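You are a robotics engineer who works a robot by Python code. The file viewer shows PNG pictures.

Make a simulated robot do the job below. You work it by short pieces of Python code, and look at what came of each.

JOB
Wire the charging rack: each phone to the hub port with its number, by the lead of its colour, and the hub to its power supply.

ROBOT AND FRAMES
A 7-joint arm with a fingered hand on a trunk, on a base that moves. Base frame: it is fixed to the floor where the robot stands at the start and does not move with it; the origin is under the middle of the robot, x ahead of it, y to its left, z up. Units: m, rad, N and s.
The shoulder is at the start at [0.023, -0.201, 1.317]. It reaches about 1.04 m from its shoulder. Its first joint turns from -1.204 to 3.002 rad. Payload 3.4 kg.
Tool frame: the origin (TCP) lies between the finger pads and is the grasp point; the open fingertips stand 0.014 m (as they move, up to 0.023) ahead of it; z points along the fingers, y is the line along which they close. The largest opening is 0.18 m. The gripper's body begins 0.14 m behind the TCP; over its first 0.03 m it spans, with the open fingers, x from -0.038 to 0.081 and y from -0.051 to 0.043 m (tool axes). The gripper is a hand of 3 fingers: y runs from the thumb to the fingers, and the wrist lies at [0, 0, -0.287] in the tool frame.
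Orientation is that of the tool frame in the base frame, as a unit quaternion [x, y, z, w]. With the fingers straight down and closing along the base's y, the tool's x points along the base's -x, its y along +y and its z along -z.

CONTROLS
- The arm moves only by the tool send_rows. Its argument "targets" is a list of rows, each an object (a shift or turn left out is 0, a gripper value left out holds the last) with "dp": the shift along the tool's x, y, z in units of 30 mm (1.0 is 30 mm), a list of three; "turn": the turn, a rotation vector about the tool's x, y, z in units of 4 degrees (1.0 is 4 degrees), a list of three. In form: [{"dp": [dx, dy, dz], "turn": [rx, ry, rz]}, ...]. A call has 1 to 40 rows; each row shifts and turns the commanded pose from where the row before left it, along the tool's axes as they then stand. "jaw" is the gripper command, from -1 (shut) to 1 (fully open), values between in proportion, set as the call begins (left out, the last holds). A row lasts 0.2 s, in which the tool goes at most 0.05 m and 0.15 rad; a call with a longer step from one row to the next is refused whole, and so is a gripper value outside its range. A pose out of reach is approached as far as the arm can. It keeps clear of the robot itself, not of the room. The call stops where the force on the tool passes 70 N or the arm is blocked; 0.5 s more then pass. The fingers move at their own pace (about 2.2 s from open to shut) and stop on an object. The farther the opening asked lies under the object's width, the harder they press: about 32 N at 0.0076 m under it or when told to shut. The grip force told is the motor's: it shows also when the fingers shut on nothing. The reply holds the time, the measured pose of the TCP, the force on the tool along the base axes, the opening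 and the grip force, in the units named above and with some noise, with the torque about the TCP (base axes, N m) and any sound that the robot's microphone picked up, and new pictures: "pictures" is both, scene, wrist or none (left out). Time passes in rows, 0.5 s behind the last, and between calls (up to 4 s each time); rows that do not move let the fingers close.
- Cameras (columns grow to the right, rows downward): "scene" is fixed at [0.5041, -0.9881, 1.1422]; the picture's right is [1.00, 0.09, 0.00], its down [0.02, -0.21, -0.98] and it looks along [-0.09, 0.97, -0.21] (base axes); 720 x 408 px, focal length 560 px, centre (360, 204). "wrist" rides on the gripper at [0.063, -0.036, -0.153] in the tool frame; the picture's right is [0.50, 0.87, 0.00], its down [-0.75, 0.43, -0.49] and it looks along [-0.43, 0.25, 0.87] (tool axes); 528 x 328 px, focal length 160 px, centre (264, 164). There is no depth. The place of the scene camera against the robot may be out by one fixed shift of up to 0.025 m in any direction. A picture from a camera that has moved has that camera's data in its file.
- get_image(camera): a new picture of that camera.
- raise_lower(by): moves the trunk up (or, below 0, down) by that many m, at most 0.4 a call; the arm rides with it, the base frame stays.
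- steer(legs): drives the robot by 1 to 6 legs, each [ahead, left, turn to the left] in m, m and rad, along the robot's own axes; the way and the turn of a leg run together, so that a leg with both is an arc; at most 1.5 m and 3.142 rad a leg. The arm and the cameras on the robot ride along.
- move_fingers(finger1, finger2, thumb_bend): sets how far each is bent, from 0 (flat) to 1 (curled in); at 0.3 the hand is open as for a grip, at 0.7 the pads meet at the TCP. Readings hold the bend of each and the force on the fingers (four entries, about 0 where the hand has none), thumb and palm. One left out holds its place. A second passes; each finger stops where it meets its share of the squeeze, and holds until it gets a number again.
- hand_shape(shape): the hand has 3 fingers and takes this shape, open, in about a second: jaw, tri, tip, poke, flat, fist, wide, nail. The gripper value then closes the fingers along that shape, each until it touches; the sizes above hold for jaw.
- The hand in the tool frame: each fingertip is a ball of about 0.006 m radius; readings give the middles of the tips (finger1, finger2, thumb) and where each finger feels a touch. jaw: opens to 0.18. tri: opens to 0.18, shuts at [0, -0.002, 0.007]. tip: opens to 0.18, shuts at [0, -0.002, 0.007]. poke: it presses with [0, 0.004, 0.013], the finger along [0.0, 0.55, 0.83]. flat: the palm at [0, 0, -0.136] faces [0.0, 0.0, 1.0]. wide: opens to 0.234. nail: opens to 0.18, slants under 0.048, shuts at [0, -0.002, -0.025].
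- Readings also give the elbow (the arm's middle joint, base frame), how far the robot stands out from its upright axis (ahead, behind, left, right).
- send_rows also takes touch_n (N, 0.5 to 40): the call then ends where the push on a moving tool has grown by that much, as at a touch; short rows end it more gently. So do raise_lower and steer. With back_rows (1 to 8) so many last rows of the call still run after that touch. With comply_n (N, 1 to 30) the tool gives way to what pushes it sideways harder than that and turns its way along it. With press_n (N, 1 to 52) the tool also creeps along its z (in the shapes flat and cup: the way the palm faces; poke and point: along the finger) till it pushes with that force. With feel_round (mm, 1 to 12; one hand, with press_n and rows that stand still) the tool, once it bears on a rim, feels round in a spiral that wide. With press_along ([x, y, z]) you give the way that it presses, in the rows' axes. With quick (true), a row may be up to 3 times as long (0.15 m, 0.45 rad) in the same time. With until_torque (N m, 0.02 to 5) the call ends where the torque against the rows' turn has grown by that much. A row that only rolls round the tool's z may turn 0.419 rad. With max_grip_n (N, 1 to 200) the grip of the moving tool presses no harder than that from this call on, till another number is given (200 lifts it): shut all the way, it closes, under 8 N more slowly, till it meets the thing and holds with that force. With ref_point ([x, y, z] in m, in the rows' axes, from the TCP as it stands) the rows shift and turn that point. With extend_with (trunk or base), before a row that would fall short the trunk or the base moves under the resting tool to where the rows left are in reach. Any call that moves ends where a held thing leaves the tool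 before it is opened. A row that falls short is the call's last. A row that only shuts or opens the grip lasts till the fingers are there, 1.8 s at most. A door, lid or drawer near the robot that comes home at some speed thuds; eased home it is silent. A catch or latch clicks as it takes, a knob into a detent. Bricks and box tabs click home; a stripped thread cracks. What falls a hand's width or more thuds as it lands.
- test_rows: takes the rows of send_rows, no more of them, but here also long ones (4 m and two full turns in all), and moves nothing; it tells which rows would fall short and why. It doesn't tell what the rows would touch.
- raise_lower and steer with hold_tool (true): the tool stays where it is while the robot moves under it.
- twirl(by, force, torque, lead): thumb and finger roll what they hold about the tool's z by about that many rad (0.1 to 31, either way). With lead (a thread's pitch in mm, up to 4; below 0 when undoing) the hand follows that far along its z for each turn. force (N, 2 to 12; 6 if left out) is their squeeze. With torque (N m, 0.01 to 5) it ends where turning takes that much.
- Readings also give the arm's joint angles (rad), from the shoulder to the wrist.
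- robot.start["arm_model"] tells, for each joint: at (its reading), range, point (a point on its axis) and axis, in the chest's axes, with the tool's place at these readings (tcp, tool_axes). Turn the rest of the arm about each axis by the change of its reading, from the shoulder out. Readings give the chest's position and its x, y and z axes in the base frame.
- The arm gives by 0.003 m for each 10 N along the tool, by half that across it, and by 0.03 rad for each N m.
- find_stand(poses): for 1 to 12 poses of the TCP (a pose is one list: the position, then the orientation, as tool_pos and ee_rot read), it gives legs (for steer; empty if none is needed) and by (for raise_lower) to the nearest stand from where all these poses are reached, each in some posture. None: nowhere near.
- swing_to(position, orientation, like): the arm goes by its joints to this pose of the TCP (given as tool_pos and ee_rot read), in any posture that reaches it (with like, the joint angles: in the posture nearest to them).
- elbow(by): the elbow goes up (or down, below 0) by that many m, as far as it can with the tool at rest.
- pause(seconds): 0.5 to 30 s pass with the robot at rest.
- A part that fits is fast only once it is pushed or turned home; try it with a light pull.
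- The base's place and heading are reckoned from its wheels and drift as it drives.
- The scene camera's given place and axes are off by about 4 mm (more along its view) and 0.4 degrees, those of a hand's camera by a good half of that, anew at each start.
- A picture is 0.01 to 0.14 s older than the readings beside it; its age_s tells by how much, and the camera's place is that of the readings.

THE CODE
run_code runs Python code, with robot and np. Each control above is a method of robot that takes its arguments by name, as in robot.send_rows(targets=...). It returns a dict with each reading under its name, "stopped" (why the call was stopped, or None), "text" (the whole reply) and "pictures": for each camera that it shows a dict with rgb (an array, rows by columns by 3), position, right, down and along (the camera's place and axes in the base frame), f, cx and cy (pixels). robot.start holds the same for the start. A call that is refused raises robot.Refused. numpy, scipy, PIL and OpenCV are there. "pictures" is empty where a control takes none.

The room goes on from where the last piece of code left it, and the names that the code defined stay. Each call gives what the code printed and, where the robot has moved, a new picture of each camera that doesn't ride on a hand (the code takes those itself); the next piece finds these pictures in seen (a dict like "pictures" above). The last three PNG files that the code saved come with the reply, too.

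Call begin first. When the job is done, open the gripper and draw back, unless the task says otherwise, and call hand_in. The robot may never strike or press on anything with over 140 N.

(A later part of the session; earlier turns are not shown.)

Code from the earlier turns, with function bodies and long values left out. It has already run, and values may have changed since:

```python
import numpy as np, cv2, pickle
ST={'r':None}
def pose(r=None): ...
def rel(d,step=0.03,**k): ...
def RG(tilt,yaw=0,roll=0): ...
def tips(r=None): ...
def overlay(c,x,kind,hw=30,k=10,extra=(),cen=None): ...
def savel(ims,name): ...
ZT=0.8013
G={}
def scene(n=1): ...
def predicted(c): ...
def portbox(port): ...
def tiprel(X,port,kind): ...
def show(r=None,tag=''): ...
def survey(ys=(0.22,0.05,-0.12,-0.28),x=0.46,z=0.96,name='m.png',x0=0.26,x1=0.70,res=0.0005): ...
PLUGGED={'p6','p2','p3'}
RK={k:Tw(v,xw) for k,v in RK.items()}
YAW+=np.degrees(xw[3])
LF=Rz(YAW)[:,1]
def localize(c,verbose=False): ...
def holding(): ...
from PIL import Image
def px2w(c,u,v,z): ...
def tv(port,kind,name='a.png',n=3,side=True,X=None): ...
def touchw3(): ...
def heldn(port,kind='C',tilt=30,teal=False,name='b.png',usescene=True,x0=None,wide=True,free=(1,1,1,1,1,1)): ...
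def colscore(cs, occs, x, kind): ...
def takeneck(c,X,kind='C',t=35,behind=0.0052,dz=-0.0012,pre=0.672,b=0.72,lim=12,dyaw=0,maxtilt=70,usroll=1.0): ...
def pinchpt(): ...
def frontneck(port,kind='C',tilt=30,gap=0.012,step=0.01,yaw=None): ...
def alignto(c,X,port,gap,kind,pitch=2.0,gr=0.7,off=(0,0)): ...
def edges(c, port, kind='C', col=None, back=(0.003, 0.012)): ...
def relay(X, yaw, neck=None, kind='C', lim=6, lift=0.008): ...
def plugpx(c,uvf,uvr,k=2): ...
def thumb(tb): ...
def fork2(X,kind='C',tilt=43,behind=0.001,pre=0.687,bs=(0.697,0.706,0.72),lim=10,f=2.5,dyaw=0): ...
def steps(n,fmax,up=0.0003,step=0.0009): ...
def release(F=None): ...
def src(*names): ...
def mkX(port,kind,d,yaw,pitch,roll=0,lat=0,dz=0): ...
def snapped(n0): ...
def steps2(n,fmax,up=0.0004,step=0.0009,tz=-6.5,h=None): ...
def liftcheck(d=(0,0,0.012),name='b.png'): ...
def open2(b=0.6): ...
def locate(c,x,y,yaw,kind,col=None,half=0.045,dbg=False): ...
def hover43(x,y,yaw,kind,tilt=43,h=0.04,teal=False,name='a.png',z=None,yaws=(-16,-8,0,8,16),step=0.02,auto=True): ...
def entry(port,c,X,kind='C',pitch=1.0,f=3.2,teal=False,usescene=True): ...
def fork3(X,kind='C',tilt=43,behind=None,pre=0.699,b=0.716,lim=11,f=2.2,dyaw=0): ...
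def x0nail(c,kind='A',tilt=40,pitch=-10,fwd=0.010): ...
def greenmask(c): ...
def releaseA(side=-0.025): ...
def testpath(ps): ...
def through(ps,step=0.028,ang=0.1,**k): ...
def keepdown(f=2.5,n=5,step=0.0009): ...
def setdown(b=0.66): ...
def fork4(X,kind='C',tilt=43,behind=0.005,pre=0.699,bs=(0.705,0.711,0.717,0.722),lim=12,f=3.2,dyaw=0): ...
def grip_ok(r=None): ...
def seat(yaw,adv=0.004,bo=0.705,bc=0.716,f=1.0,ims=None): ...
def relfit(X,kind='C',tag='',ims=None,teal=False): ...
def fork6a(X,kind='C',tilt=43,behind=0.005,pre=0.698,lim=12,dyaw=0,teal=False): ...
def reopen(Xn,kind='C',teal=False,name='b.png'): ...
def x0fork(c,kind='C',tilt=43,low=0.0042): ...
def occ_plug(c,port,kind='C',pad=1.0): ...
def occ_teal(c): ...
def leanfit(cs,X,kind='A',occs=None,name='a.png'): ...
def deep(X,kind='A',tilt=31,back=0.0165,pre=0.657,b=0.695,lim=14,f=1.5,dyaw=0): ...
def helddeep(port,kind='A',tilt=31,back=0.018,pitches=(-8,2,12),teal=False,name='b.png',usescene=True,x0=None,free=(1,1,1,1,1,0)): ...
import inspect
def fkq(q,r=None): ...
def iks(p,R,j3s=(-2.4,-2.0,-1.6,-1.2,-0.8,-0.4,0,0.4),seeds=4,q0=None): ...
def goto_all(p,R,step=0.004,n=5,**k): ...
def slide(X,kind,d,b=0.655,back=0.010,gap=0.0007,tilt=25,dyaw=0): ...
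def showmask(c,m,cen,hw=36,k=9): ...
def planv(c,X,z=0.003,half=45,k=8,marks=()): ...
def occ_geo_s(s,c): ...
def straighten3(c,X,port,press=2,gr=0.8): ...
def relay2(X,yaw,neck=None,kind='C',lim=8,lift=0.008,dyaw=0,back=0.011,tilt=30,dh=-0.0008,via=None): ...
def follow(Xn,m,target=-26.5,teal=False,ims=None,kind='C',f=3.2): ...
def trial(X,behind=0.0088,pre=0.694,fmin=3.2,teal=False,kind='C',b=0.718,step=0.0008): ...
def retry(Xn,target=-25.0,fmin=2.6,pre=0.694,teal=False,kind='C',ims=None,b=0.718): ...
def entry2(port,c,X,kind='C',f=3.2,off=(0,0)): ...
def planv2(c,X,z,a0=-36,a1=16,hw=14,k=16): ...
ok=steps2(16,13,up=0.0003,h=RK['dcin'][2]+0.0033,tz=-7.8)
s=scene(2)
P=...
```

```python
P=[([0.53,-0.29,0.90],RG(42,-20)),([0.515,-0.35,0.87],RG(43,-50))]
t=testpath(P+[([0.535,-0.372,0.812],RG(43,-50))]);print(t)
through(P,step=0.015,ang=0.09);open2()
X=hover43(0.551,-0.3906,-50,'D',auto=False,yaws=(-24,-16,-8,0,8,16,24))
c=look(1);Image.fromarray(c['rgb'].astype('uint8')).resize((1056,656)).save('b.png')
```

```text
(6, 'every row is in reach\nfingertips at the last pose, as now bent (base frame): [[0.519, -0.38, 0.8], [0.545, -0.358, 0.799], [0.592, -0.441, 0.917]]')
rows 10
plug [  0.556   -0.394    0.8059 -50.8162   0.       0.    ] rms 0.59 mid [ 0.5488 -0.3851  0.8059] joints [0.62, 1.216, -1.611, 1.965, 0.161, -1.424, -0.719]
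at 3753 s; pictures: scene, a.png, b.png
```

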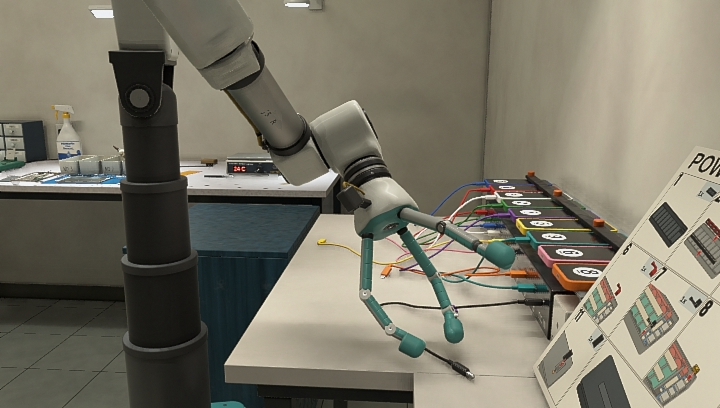

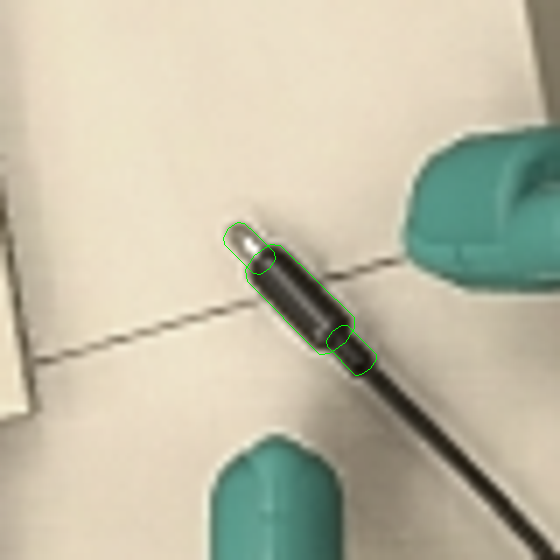

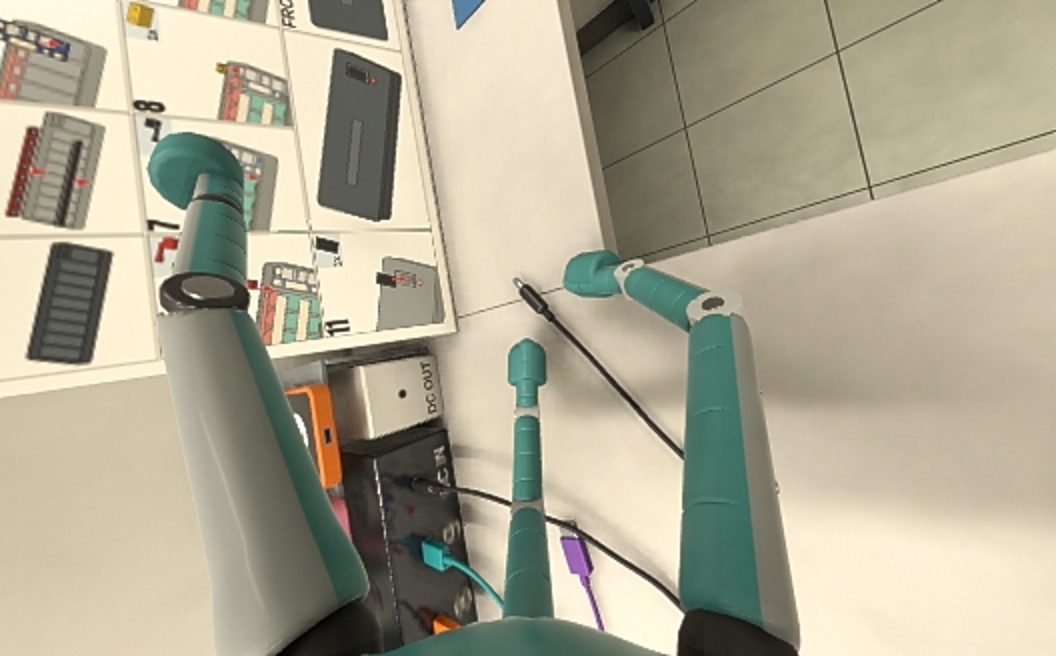

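```python
Xn,ok=trial(X,kind='D',behind=0.0042,pre=0.691,fmin=1.5,b=0.716)
```

```text
above: mid in plug [-27.8  -0.2  13.2] dyaw -1 moved 0.7 | sep 14.6 off -0.1 h 14.8 Fz 0.0 ff [0.0, 0.1]
touch: mid in plug [-29.7  -0.5   5.9] dyaw 0 moved 1.0 | sep 14.4 off -1.3 h 8.7 Fz 0.9 ff [0.4, 0.4]
!! stopped in row 1: the held thing left the tool; the commanded pose is now the measured one
STOPPED stopped in row 1: the held thing left the tool; the commanded pose is now the measured one
d0 F [-0.23, -0.03, 0.28] ff [0.1, 0.1] tips [ 6.5  4.6  7.4 -9.4  5.7  8.7] mid 537.9 -370.7 h6.6 tch [nan nan nan nan nan nan]  
d1 F [0.01, 0.2, 0.54] ff [0.2, 0.0] tips [ 8.3  3.4  7.4 -7.6  4.1  6.7] mid 536.9 -373.7 h7.8 tch [nan nan nan nan nan nan]  
d2 F [-0.03, -0.16, 0.97] ff [0.2, 0.2] tips [ 7.4  3.8  7.2 -7.6  4.1  6.7] mid 537.0 -373.1 h7.4 tch [ 5.  1. -4. nan nan nan]  
d3 F [0.12, -0.04, 4.19] ff [1.9, 2.9] tips [ 7.5  6.9  5.6 -6.7  5.3  8.4] mid 536.6 -372.4 h4.5 tch [ 5.  0. -7.  1. -3. -7.]  
down: mid in plug [-32.2   0.9   4.1] dyaw -4 moved 2.8 | sep 14.2 off 0.4 h 4.5 Fz 4.2 ff [1.9, 2.9]
closed F [-0.13, -0.31, 0.61] ff [0.0, 0.1] tips [ 6.   2.5  6.7 -4.8 -0.8  4.8] mid 536.8 -374.0 h8.7 tch [nan nan nan nan nan nan]  
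ok False
closed: mid in plug [-40.1  -1.2   3.2] dyaw 1 moved 7.2 | sep 10.8 off 0.6 h 8.7 Fz 0.6 ff [0.0, 0.1]
at 3769 s; pictures: scene, a.png
```

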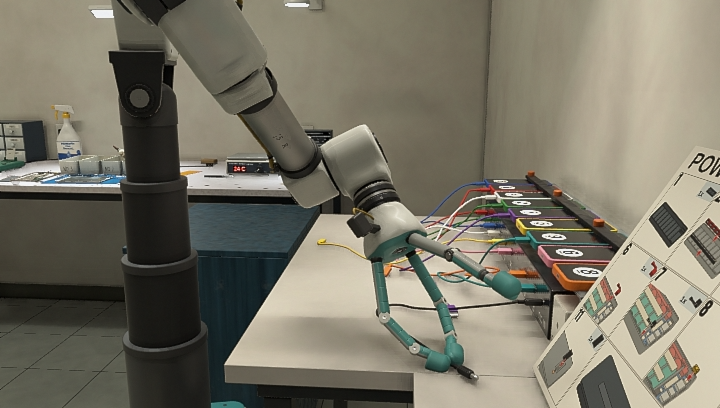

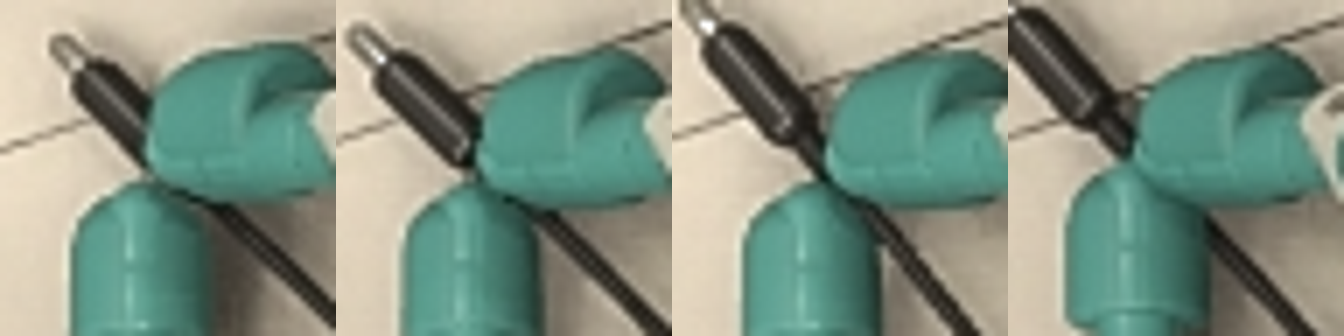

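```python
ims=[]
Xn,ok=retry(Xn,target=-27.8,fmin=1.3,pre=0.685,kind='D',ims=ims,b=0.716)
savel(ims,'a.png')
if ok: liftcheck()
```

```text
open: mid in plug [-38.7  -2.3   8.5] dyaw -2 moved -1.1 | sep 18.2 off -0.3 h 9.1 Fz 0.1 ff [0.0, 0.0]
touch: mid in plug [-28.7  -0.1   5.6] dyaw -5 moved -0.5 | sep 20.7 off 0.6 h 6.8 Fz 2.6 ff [0.8, 1.2]
down: mid in plug [-28.6  -0.1   5.6] dyaw -0 moved -0.1 | sep 20.7 off 0.6 h 6.8 Fz 2.6 ff [0.8, 1.2]
closed F [0.18, -0.01, -0.3] ff [5.5, 4.3] tips [ 5.4  3.3  7.  -5.7  3.2  7.7] mid 545.8 -380.9 h7.8 tch [ 3.  1. -1. -1. -3. -0.]  
ok True
closed: mid in plug [-31.8  -0.7   4.8] dyaw -6 moved 3.8 | sep 11.1 off -0.1 h 7.8 Fz -0.3 ff [5.5, 4.3]
lift F [-0.01, -0.13, -0.39] ff [1.6, 2.3] tips [ 4.8  0.9  5.9 -5.6  1.   7.1] mid 545.2 -380.2 h21.0 tch [ 4. -1. -2. -1. -3. -2.]
at 3780 s; pictures: scene, a.png, b.png
```

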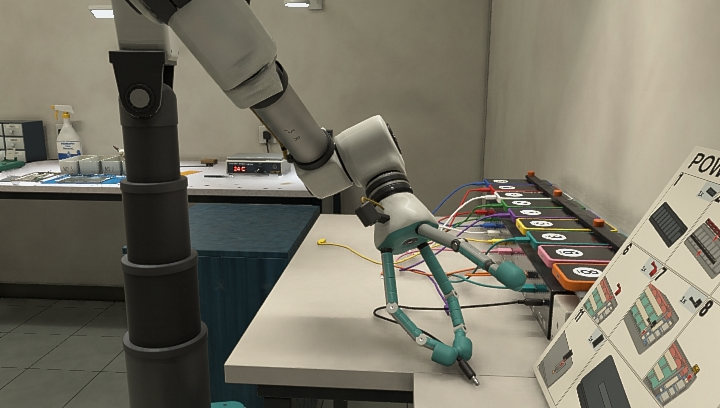

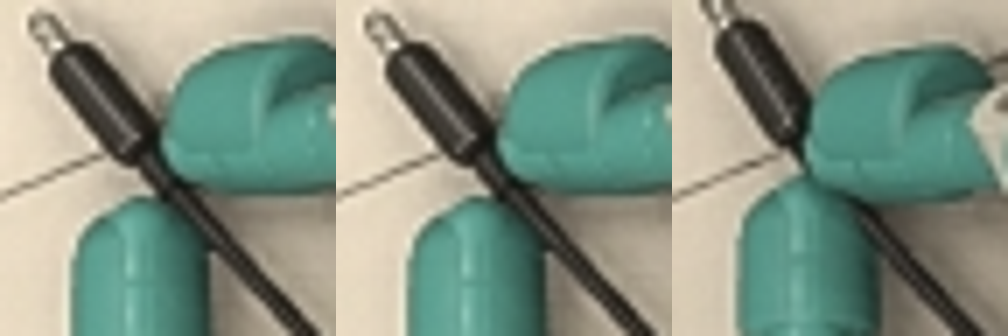

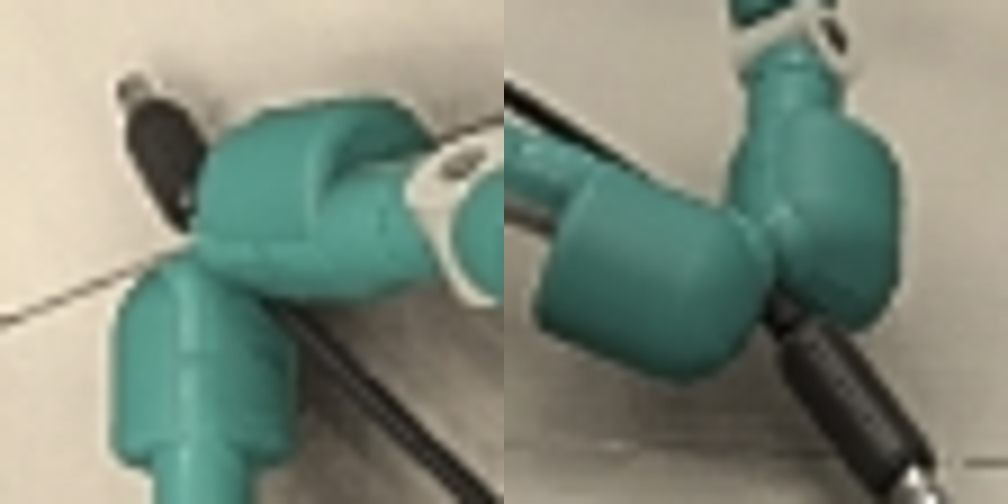

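```python
p,R=pose();goto_all(p+[0,0,-0.008],R,step=0.004)
goto_all(p+[-0.012,0.036,-0.010],RG(43,-52),step=0.005);show(wait(),'back')
open2(0.66);rel([0,0,0.004],step=0.004);rel([0,0,0.012],step=0.005);open2()
q=tips()[:2].mean(0)[:2]+0.021*np.array([np.cos(np.radians(-58)),np.sin(np.radians(-58))])
X=hover43(q[0],q[1],-58,'D',auto=True,yaws=(-16,-8,0,8,16))
c=look(1);Image.fromarray(c['rgb'].astype('uint8')).resize((1056,656)).save('b.png')
```

```text
back F [-0.05, 0.28, 0.13] ff [2.3, 2.6] tips [ 4.8  0.9  5.9 -4.8  1.   6.3] mid 533.4 -343.5 h13.3 tch [ 4. -1. -2. -1. -4. -3.]  
blob [ 0.5368 -0.364 ] -60.2 area 1.63
plug [  0.5446  -0.3762   0.8059 -60.8563   0.       0.    ] rms 0.56 mid [ 0.5391 -0.3663  0.8059] joints [0.611, 1.1, -1.539, 1.97, 0.262, -1.614, -0.654]
at 3788 s; pictures: scene, a.png, b.png
```

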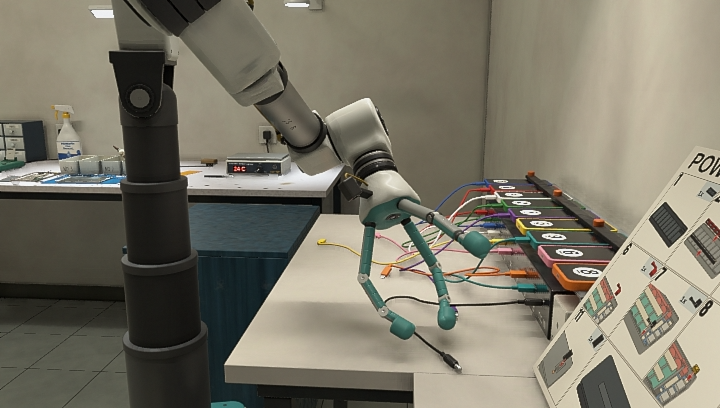

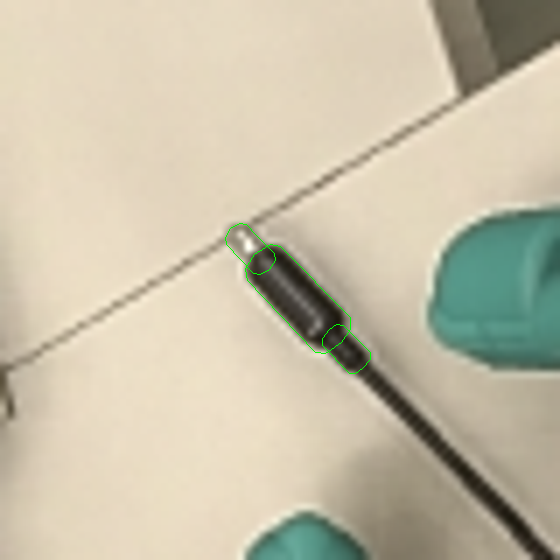

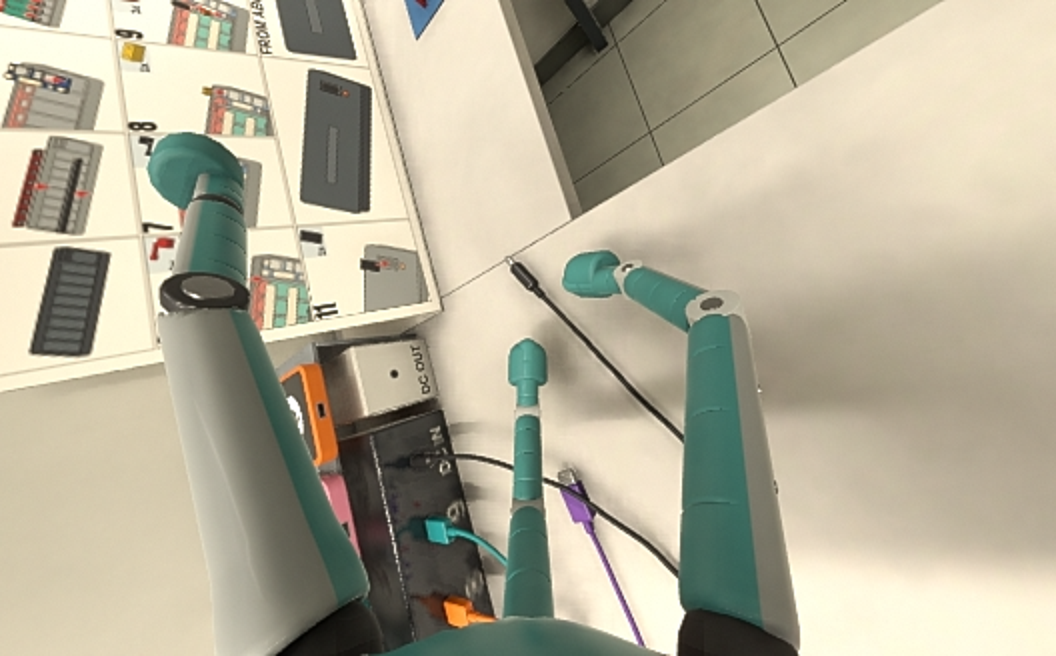

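```python
def trial2(X,kind='C',behind=0.005,pre=0.694,fmin=2.6,teal=False,b=0.718,maxback=None):
    Xn,ims=fork6a(X,kind=kind,behind=behind,pre=pre,teal=teal)
    for i in range(5):
        if ST['r']['mean force'][2]>fmin: break
        goto_all(pose()[0]+[0,0,-0.0008],pose()[1],step=0.001);show(wait(),'d%d'%i)
    Xn,m=relfit(Xn,kind,'down',ims,teal)
    if maxback is not None and m[0]<maxback: savel(ims,'a.png');return Xn,False
    open2(b);show(wait(),'closed');ok=grip_ok();print('ok',ok)
    Xn,m=relfit(Xn,kind,'closed',ims,teal);savel(ims,'a.png')
    if ok: liftcheck()
    return Xn,ok
Xn,ok=trial2(X,kind='D',behind=0.0025,pre=0.686,fmin=1.3,b=0.716,maxback=-29)
```

```text
above: mid in plug [-27.   -0.9  14. ] dyaw -1 moved 1.0 | sep 17.5 off 0.2 h 16.3 Fz 0.3 ff [0.0, 0.0]
touch: mid in plug [-32.8  -1.3   5.7] dyaw -4 moved 6.9 | sep 19.3 off 0.6 h 7.3 Fz 0.7 ff [0.6, 0.1]
d0 F [-0.38, 0.35, 2.65] ff [1.6, 1.4] tips [10.   5.7  7.6 -9.4  5.   7.9] mid 530.2 -354.8 h6.8 tch [ 4. -0. -8. -1. -3. -8.]  
down: mid in plug [-33.9  -1.2   5.9] dyaw 1 moved 1.6 | sep 19.4 off 0.3 h 6.8 Fz 2.6 ff [1.6, 1.4]
at 3799 s; pictures: scene, a.png
```

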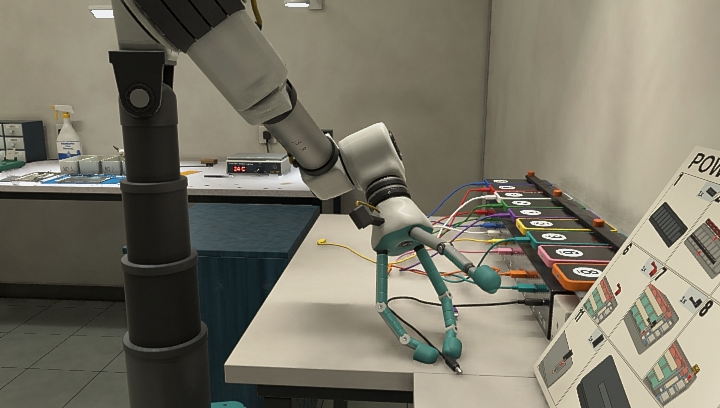

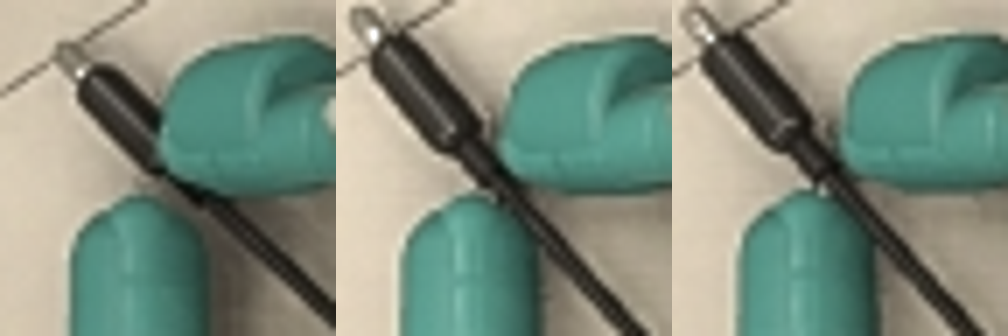

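```python
ims=[]
Xn,ok=retry(Xn,target=-25.8,fmin=1.3,pre=0.682,kind='D',ims=ims,b=0.716)
savel(ims,'a.png')
if ok: liftcheck()
```

```text
!! stopped in row 3: the held thing left the tool; the commanded pose is now the measured one
STOPPED stopped in row 3: the held thing left the tool; the commanded pose is now the measured one
open: mid in plug [-32.3  -3.5  11. ] dyaw 4 moved -1.7 | sep 19.5 off 0.6 h 12.5 Fz 0.2 ff [0.0, 0.0]
touch: mid in plug [-25.6   0.5   4.8] dyaw -0 moved -0.5 | sep 17.2 off 0.1 h 5.7 Fz 2.2 ff [1.2, 0.9]
down: mid in plug [-25.6   0.5   4.8] dyaw 0 moved 0.0 | sep 17.2 off 0.1 h 5.7 Fz 2.2 ff [1.2, 0.9]
closed F [-0.24, -0.34, 0.89] ff [6.7, 6.4] tips [ 6.4  0.6  6.5 -5.1 -0.1  6.3] mid 536.1 -360.5 h11.4 tch [ 3.  0. -6. -2. -3. -6.]  
ok True
closed: mid in plug [-30.1   0.5   5.9] dyaw -1 moved 3.9 | sep 11.5 off 0.6 h 11.4 Fz 0.9 ff [6.7, 6.4]
lift F [0.29, -0.31, 0.23] ff [6.4, 6.5] tips [ 5.   2.   6.  -4.9  1.1  6.3] mid 537.0 -361.5 h22.1 tch [ 4. -2. -6. -1. -4. -6.]
at 3811 s; pictures: scene, a.png, b.png
```

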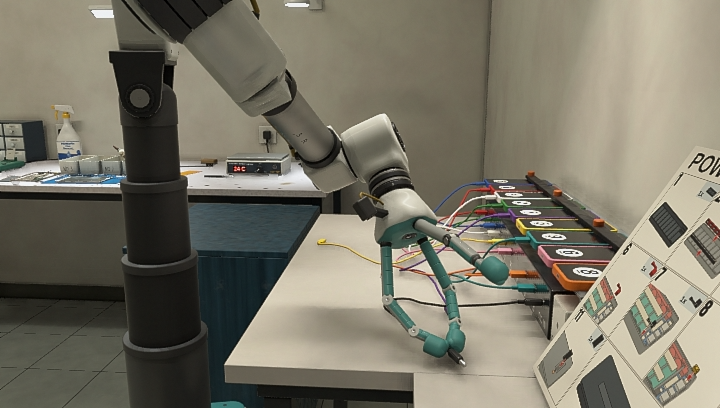

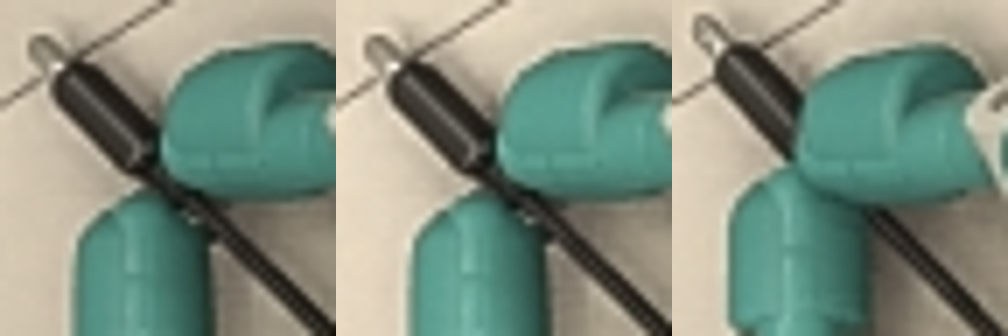

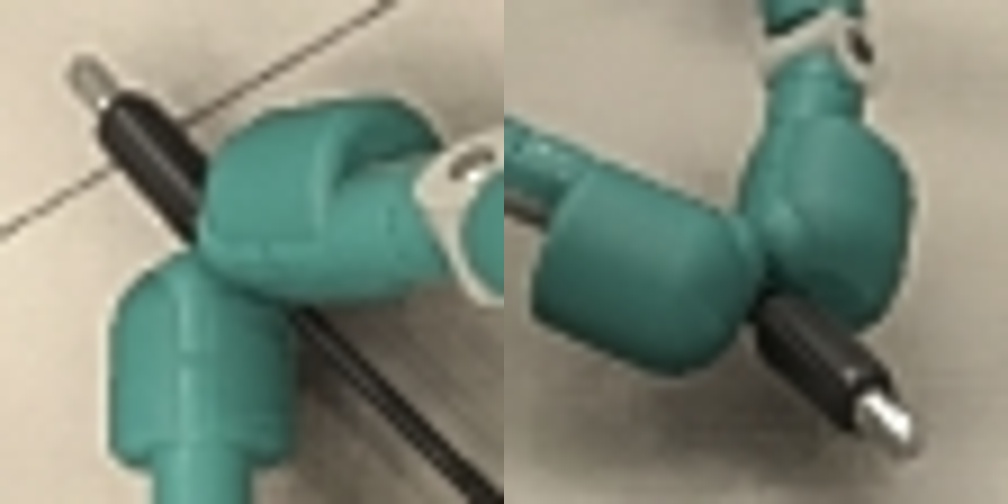

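```python
through([([0.535,-0.35,0.845],RG(43,-40)),([0.545,-0.335,0.85],RG(43,YAW))],step=0.012,ang=0.08);show(wait(),'carry');holding()
c=localize(look(3));x0=x0fork(c,'D',low=0.004);x0[0]-=0.001
c,X=heldn('dcout',kind='D',tilt=43,x0=x0,free=(1,1,1,1,1,0))
print(G['rel'][0]*1000)
```

```text
rows 14
carry F [-0.02, -0.44, -0.01] ff [6.3, 6.4] tips [ 5.   2.   6.  -4.9  1.1  6.3] mid 547.2 -333.2 h41.3 tch [ 2.  3. -6.  4. -3. -6.]  
heldn tip [-82.3  -2.2  -3.3] [-1.9  0.6  0.2] rms 0.42 pinch [-29.2   0.3   1.5]
[  1.8427 -15.866   30.177 ]
at 3815 s; pictures: scene, b.png
```

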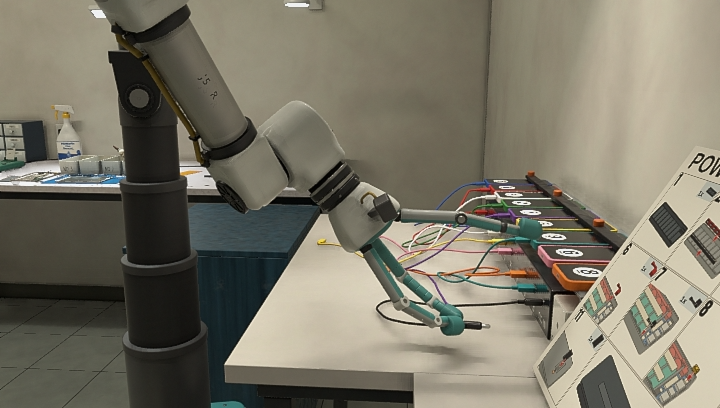

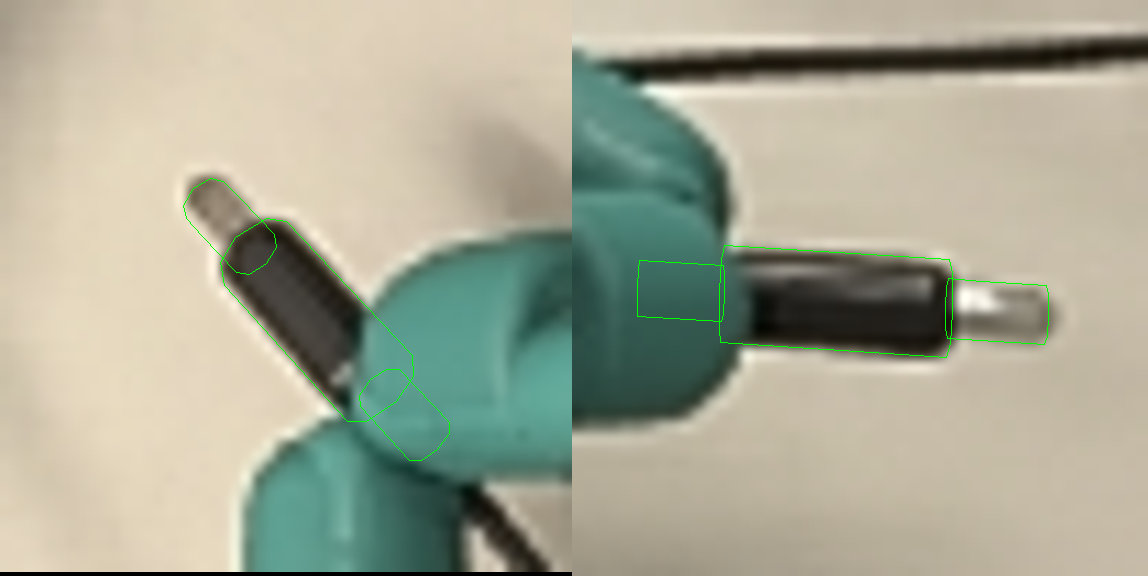

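```python
alignto(c,X,'dcout',0.03,'D',pitch=0.5);holding()
c=localize(look(2));X=predicted(c);alignto(c,X,'dcout',0.009,'D',pitch=0.5);show(wait(),'front')
c=localize(look(3),False);X=predicted(c);print(tiprel(X,'dcout','D'),X[3:],'thumb',tips()[2])
s=scene(3)
savel([overlay(c,X,'D',hw=26,k=12,extra=[portbox('dcout')]),overlay(s,X,'D',hw=20,k=15,extra=[portbox('dcout')])],'b.png')
Image.fromarray(c['rgb'].astype('uint8')).resize((1056,656)).save('a.png')
```

```text
front F [0.3, 0.5, 0.26] ff [6.4, 6.4] tips [ 5.   2.   6.  -4.9  1.1  6.3] mid 621.3 -333.3 h44.9 tch [ 2.  2. -6.  3. -2. -6.]  
[-8.275  -0.4063  1.0387] [1.1014 0.1646 0.1188] thumb [ 0.7081 -0.3277  0.9569]
at 3821 s; pictures: scene, b.png, a.png
```

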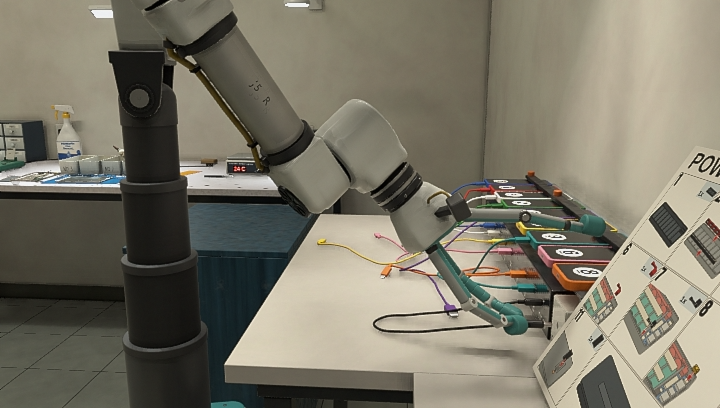

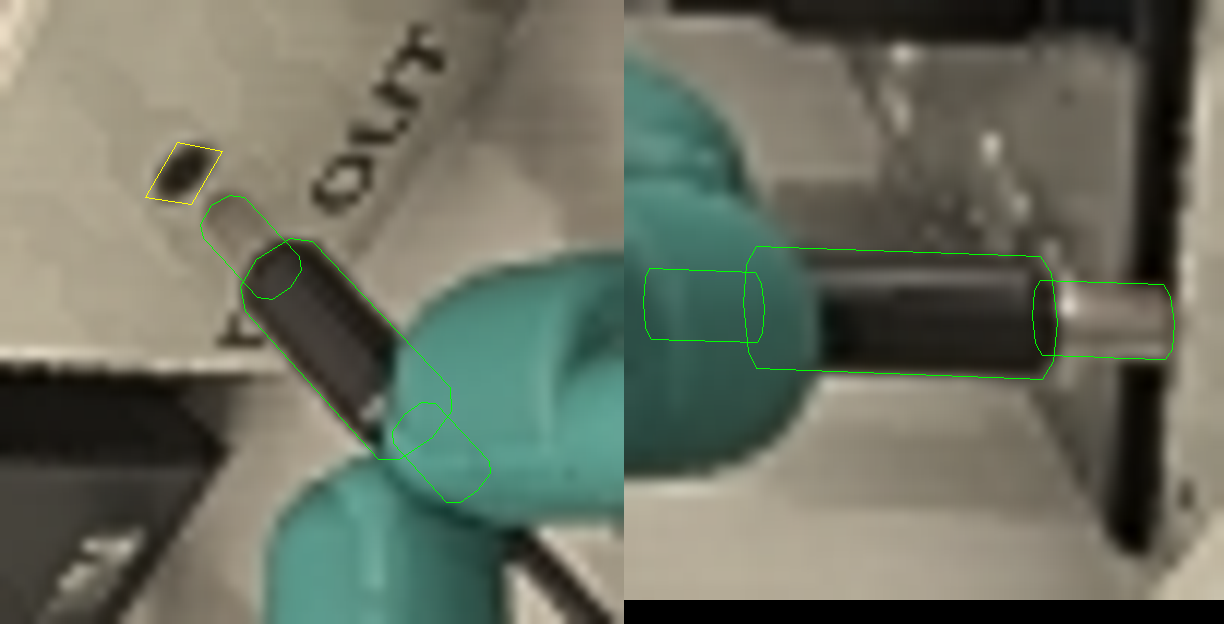

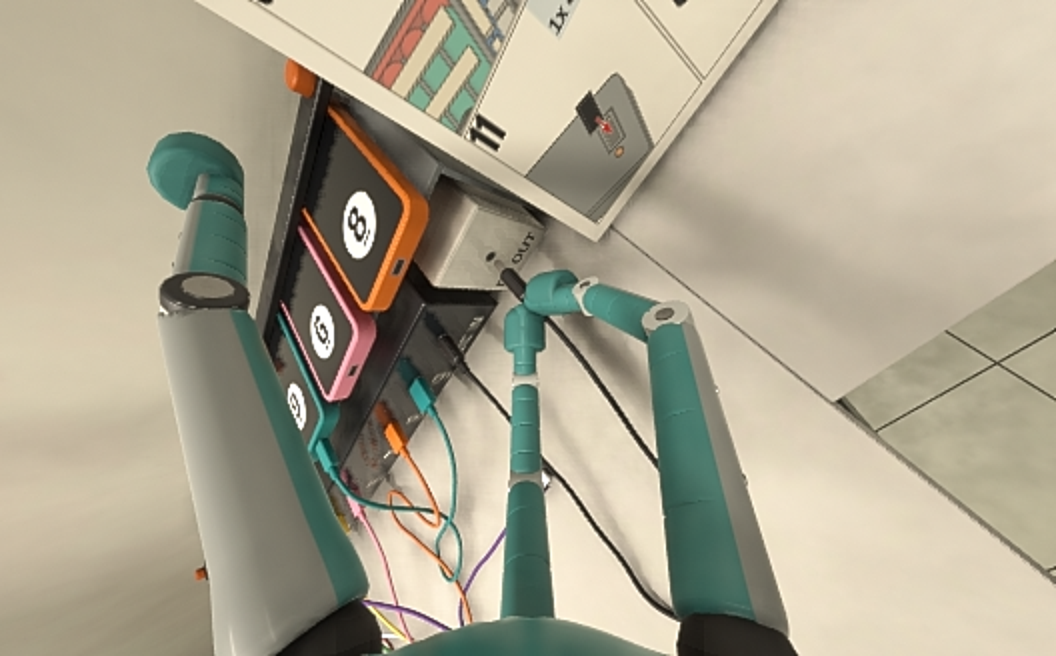

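```python
c,X=entry2('dcout',c,X,kind='D',f=3.5)
Image.open('a.png').save('b.png')
ok=steps2(7,7.0,up=0.0003,h=RK['dcout'][2]+0.0038,tz=-8)
c_=tv('dcout','D')
```

```text
appr [-2.3 -0.3 -0.2]
touch F [-0.05, 0.14, -0.31] ff [6.3, 6.4] tips [ 5.   2.   6.  -4.9  1.1  6.3] mid 630.7 -332.7 h44.8 tch [ 3.  1. -6.  2. -2. -7.]  
p0 F [-1.35, -0.03, -0.28] ff [6.8, 6.8] tips [ 5.9  3.5  6.2 -5.   2.3  6.6] mid 628.7 -333.5 h44.2 tch [ 3.  3. -5.  3. -2. -6.]  
p1 F [-2.75, -0.06, 0.15] ff [7.4, 7.0] tips [ 5.9  3.5  6.2 -5.   2.3  6.6] mid 633.0 -333.1 h44.0 tch [ 3.  3. -5.  3. -1. -6.]  
p2 F [-3.23, -0.13, 0.06] ff [7.7, 7.0] tips [ 5.9  3.5  6.2 -5.   2.3  6.6] mid 633.5 -333.2 h44.0 tch [ 2.  2. -5.  2. -2. -6.]  
p3 F [-3.99, 0.0, -0.19] ff [7.7, 7.0] tips [ 5.2  3.4  6.1 -5.9  3.6  5.8] mid 632.1 -332.7 h44.8 tch [ 3.  2. -4.  4. -3. -6.]  
pred [2.5 0.5 1.1]
q0 F [-4.85, -0.2, 0.3] ff [8.0, 7.7] tips [ 5.2  3.4  6.1 -5.2  3.4  7.6] mid 632.7 -332.0 h44.5 tch [ 2.  3. -5.  2. -3. -4.]  
q1 F [-4.35, -0.03, 0.3] ff [8.4, 8.1] tips [ 5.2  3.4  6.1 -5.2  3.4  7.6] mid 633.5 -332.0 h44.0 tch [ 3.  2. -5.  2. -2. -5.]  
q2 F [-6.14, -0.4, 0.88] ff [8.9, 8.5] tips [ 5.   4.9  6.5 -5.2  3.4  7.6] mid 633.1 -331.8 h43.1 tch [ 3.  3. -4.  2. -2. -4.]  
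q3 F [-6.67, -0.1, 0.52] ff [9.0, 8.4] tips [ 5.   4.9  6.5 -5.3  3.8  6.9] mid 633.2 -332.1 h42.7 tch [ 3.  3. -4.  3. -2. -6.]  
q4 F [-6.82, -0.34, 0.39] ff [9.0, 8.2] tips [ 5.   4.9  6.5 -6.   3.9  7. ] mid 634.5 -331.1 h44.1 tch [ 4.  2. -4.  3. -3. -6.]  
q5 F [-8.02, 0.36, 0.28] ff [9.8, 8.6] tips [ 5.6  5.8  5.8 -5.7  5.1  6.7] mid 635.1 -332.3 h43.9 tch [ 4.  2. -4.  4. -1. -5.]
at 3836 s; pictures: scene, b.png, a.png
```

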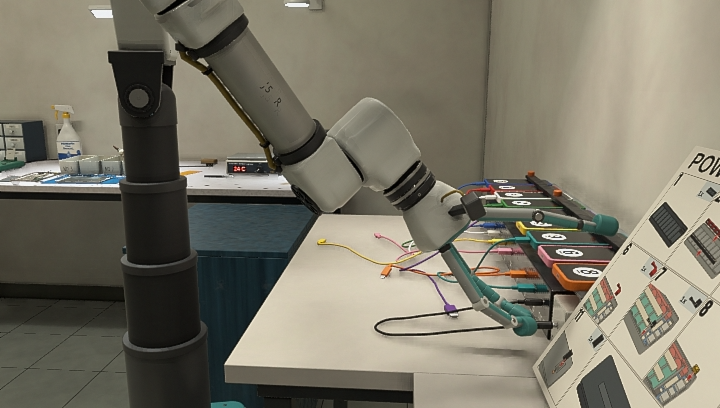

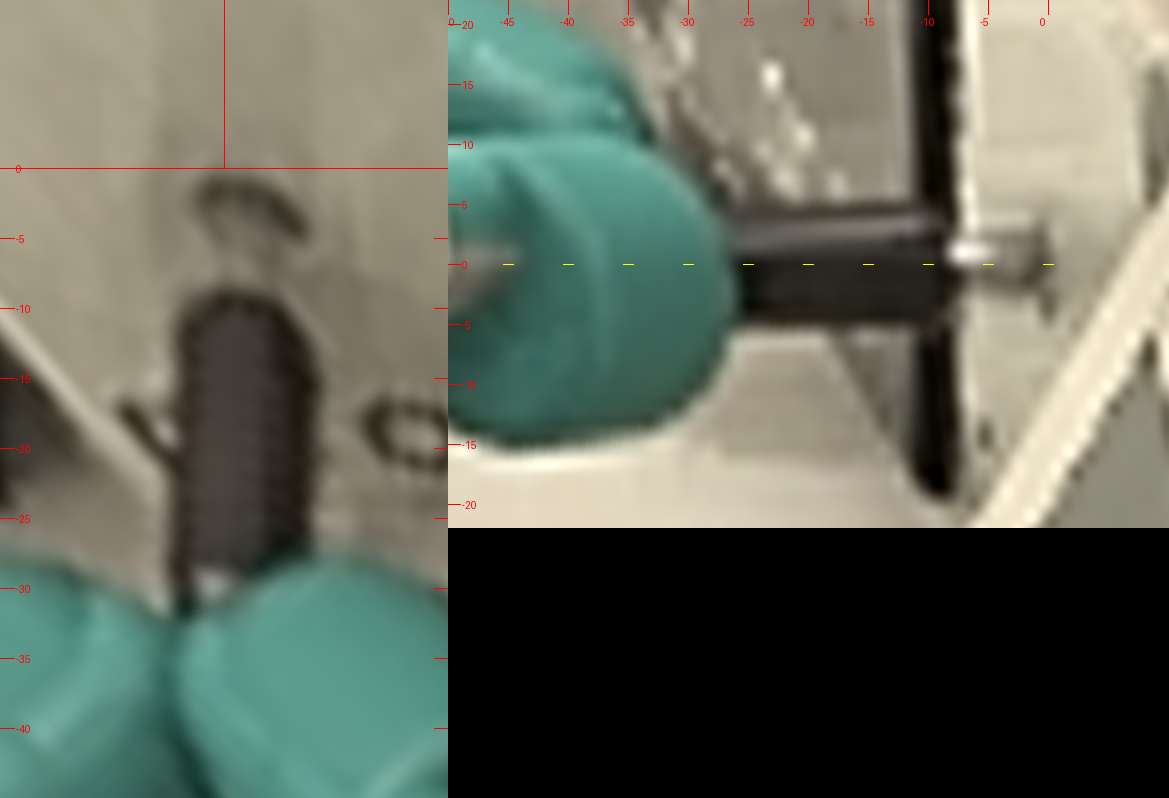

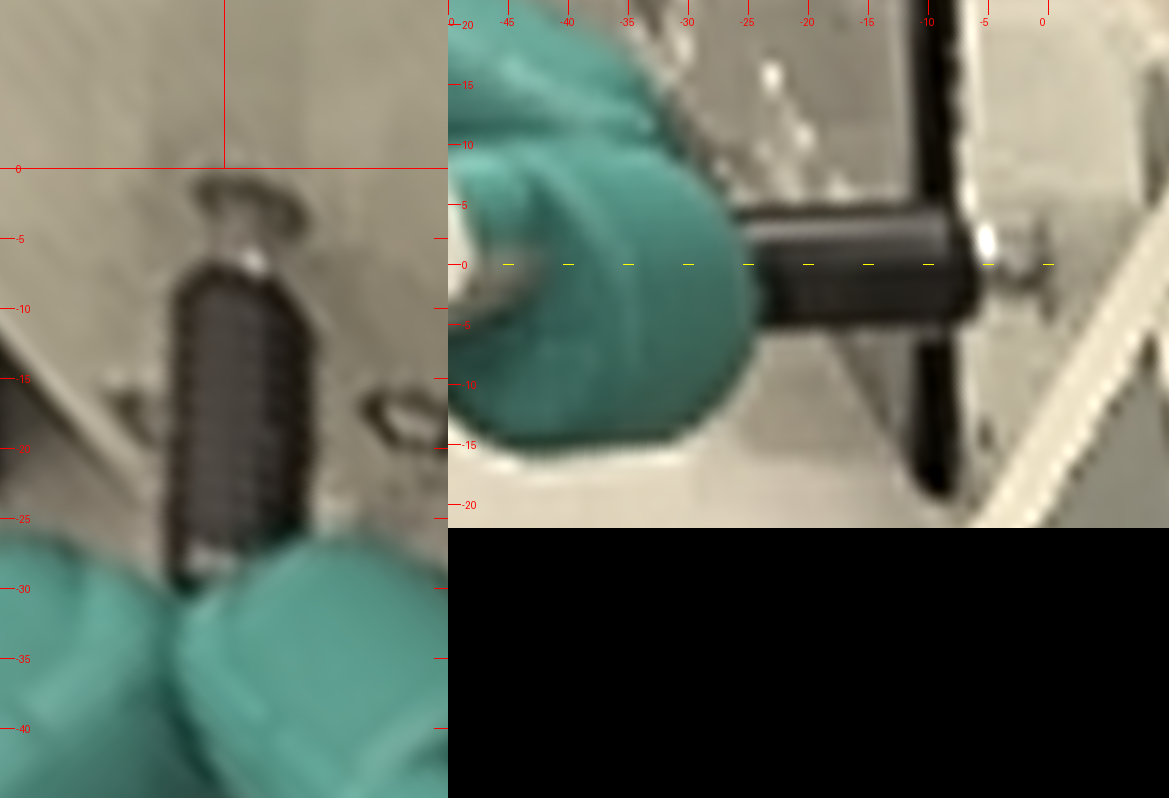

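```python
rel(-LF*0.0007,step=0.001)
ok=steps2(16,13,up=0.0003,h=RK['dcout'][2]+0.0043,tz=-8)
if ok: steps2(5,11.8,up=0.0003,tz=-8)
print(ST['r']['finger forces']);c_=tv('dcout','D')
```

```text
q0 F [-8.34, -0.19, 0.48] ff [9.3, 8.9] tips [ 4.6  7.   6.9 -5.1  4.8  6.4] mid 634.4 -331.9 h43.1 tch [ 4.  1. -3.  4. -1. -5.]  
q1 F [-8.61, -0.16, 0.6] ff [8.4, 8.3] tips [ 4.6  7.   6.9 -4.9  6.6  6.8] mid 635.1 -331.5 h43.5 tch [ 4.  1. -3.  4. -1. -4.]  
q2 F [-8.55, -0.24, 0.66] ff [8.4, 7.9] tips [ 4.7  8.4  6.7 -6.5  6.   7.3] mid 634.4 -331.2 h43.4 tch [ 6.  1. -4.  4. -2. -5.]  
q3 F [-10.53, -0.56, 0.75] ff [8.8, 7.9] tips [ 3.7  8.5  8.  -7.1  6.8  7.2] mid 635.1 -330.1 h42.1 tch [ 5. -0. -3.  3. -3. -5.]  
q4 F [-10.37, -0.23, 0.91] ff [9.0, 8.0] tips [ 3.7  8.5  8.  -7.1  6.8  7.2] mid 635.4 -330.0 h42.5 tch [ 5.  0. -2.  4. -2. -5.]  
   >> heard: snap
q5 F [-8.67, 0.0, 0.65] ff [7.0, 6.6] tips [ 3.7  8.5  8.  -7.1  6.8  7.2] mid 638.0 -330.9 h44.6 tch [ 3.  1. -2.  4. -3. -4.]  
SNAP
q0 F [-8.16, -0.37, 0.65] ff [7.8, 6.5] tips [ 3.7  8.5  8.  -5.4  6.6  7.1] mid 639.7 -331.4 h45.1 tch [ 4. -0. -3.  3. -3. -6.]  
q1 F [-8.45, -1.05, 1.0] ff [7.9, 6.9] tips [ 3.7  8.5  8.  -6.1  6.7  7.6] mid 639.8 -330.9 h45.0 tch [ 4. -0. -4.  4. -1. -4.]  
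q2 F [-9.91, -0.92, 0.82] ff [8.6, 7.7] tips [ 3.7  8.5  8.  -6.1  6.7  7.6] mid 640.1 -331.0 h45.3 tch [ 3. -0. -3.  2. -2. -5.]  
q3 F [-10.47, -0.63, 0.8] ff [8.9, 7.9] tips [ 3.7  8.5  8.  -6.1  6.7  7.6] mid 640.3 -331.1 h45.5 tch [ 4. -0. -4.  3. -2. -5.]  
q4 F [-11.71, -0.47, 0.97] ff [9.4, 8.7] tips [ 5.7  8.2  7.  -6.1  6.7  7.6] mid 639.4 -333.7 h46.0 tch [ 4.  2. -4.  3. -2. -5.]  
[9.4, 8.7, 0.1, 0.1, 0.0, 0.0]
at 3847 s; pictures: scene, a.png
```

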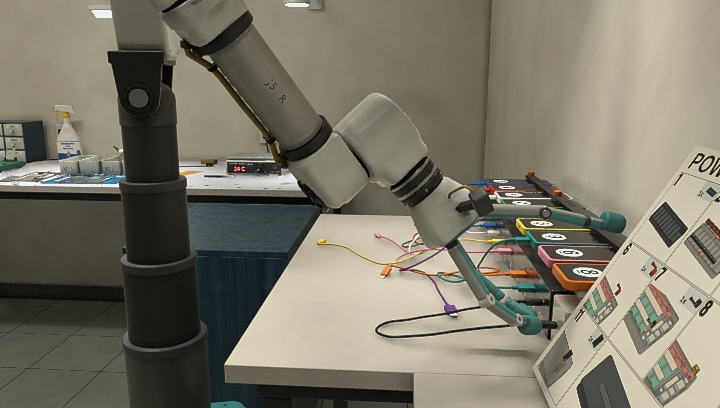

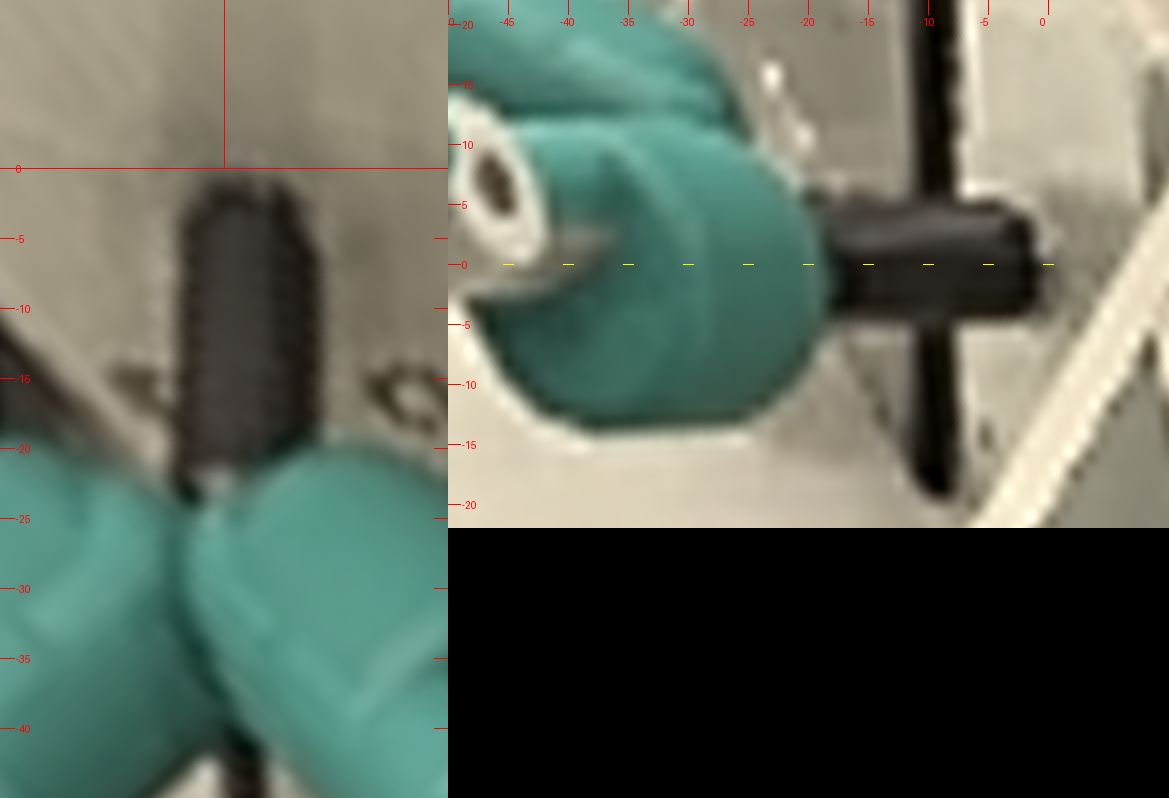

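```python
release();PLUGGED.add('dcout');c_=tv('dcout','D',name='c.png')
rel([-0.05,0.02,0.025],step=0.012);rel([-0.04,0.05,0.06],step=0.02)
survey(ys=(-0.03,-0.2),x=0.48,z=1.0,res=0.0004)
```

```text
eased F [-4.49, -0.19, -0.01] ff [6.0, 5.6] tips [ 5.4  6.7  7.6 -4.7  5.   6.3] mid 639.1 -333.4 h45.5 tch [ 3.  3. -3.  3. -1. -5.]
at 3866 s; pictures: scene, c.png, m.png
```

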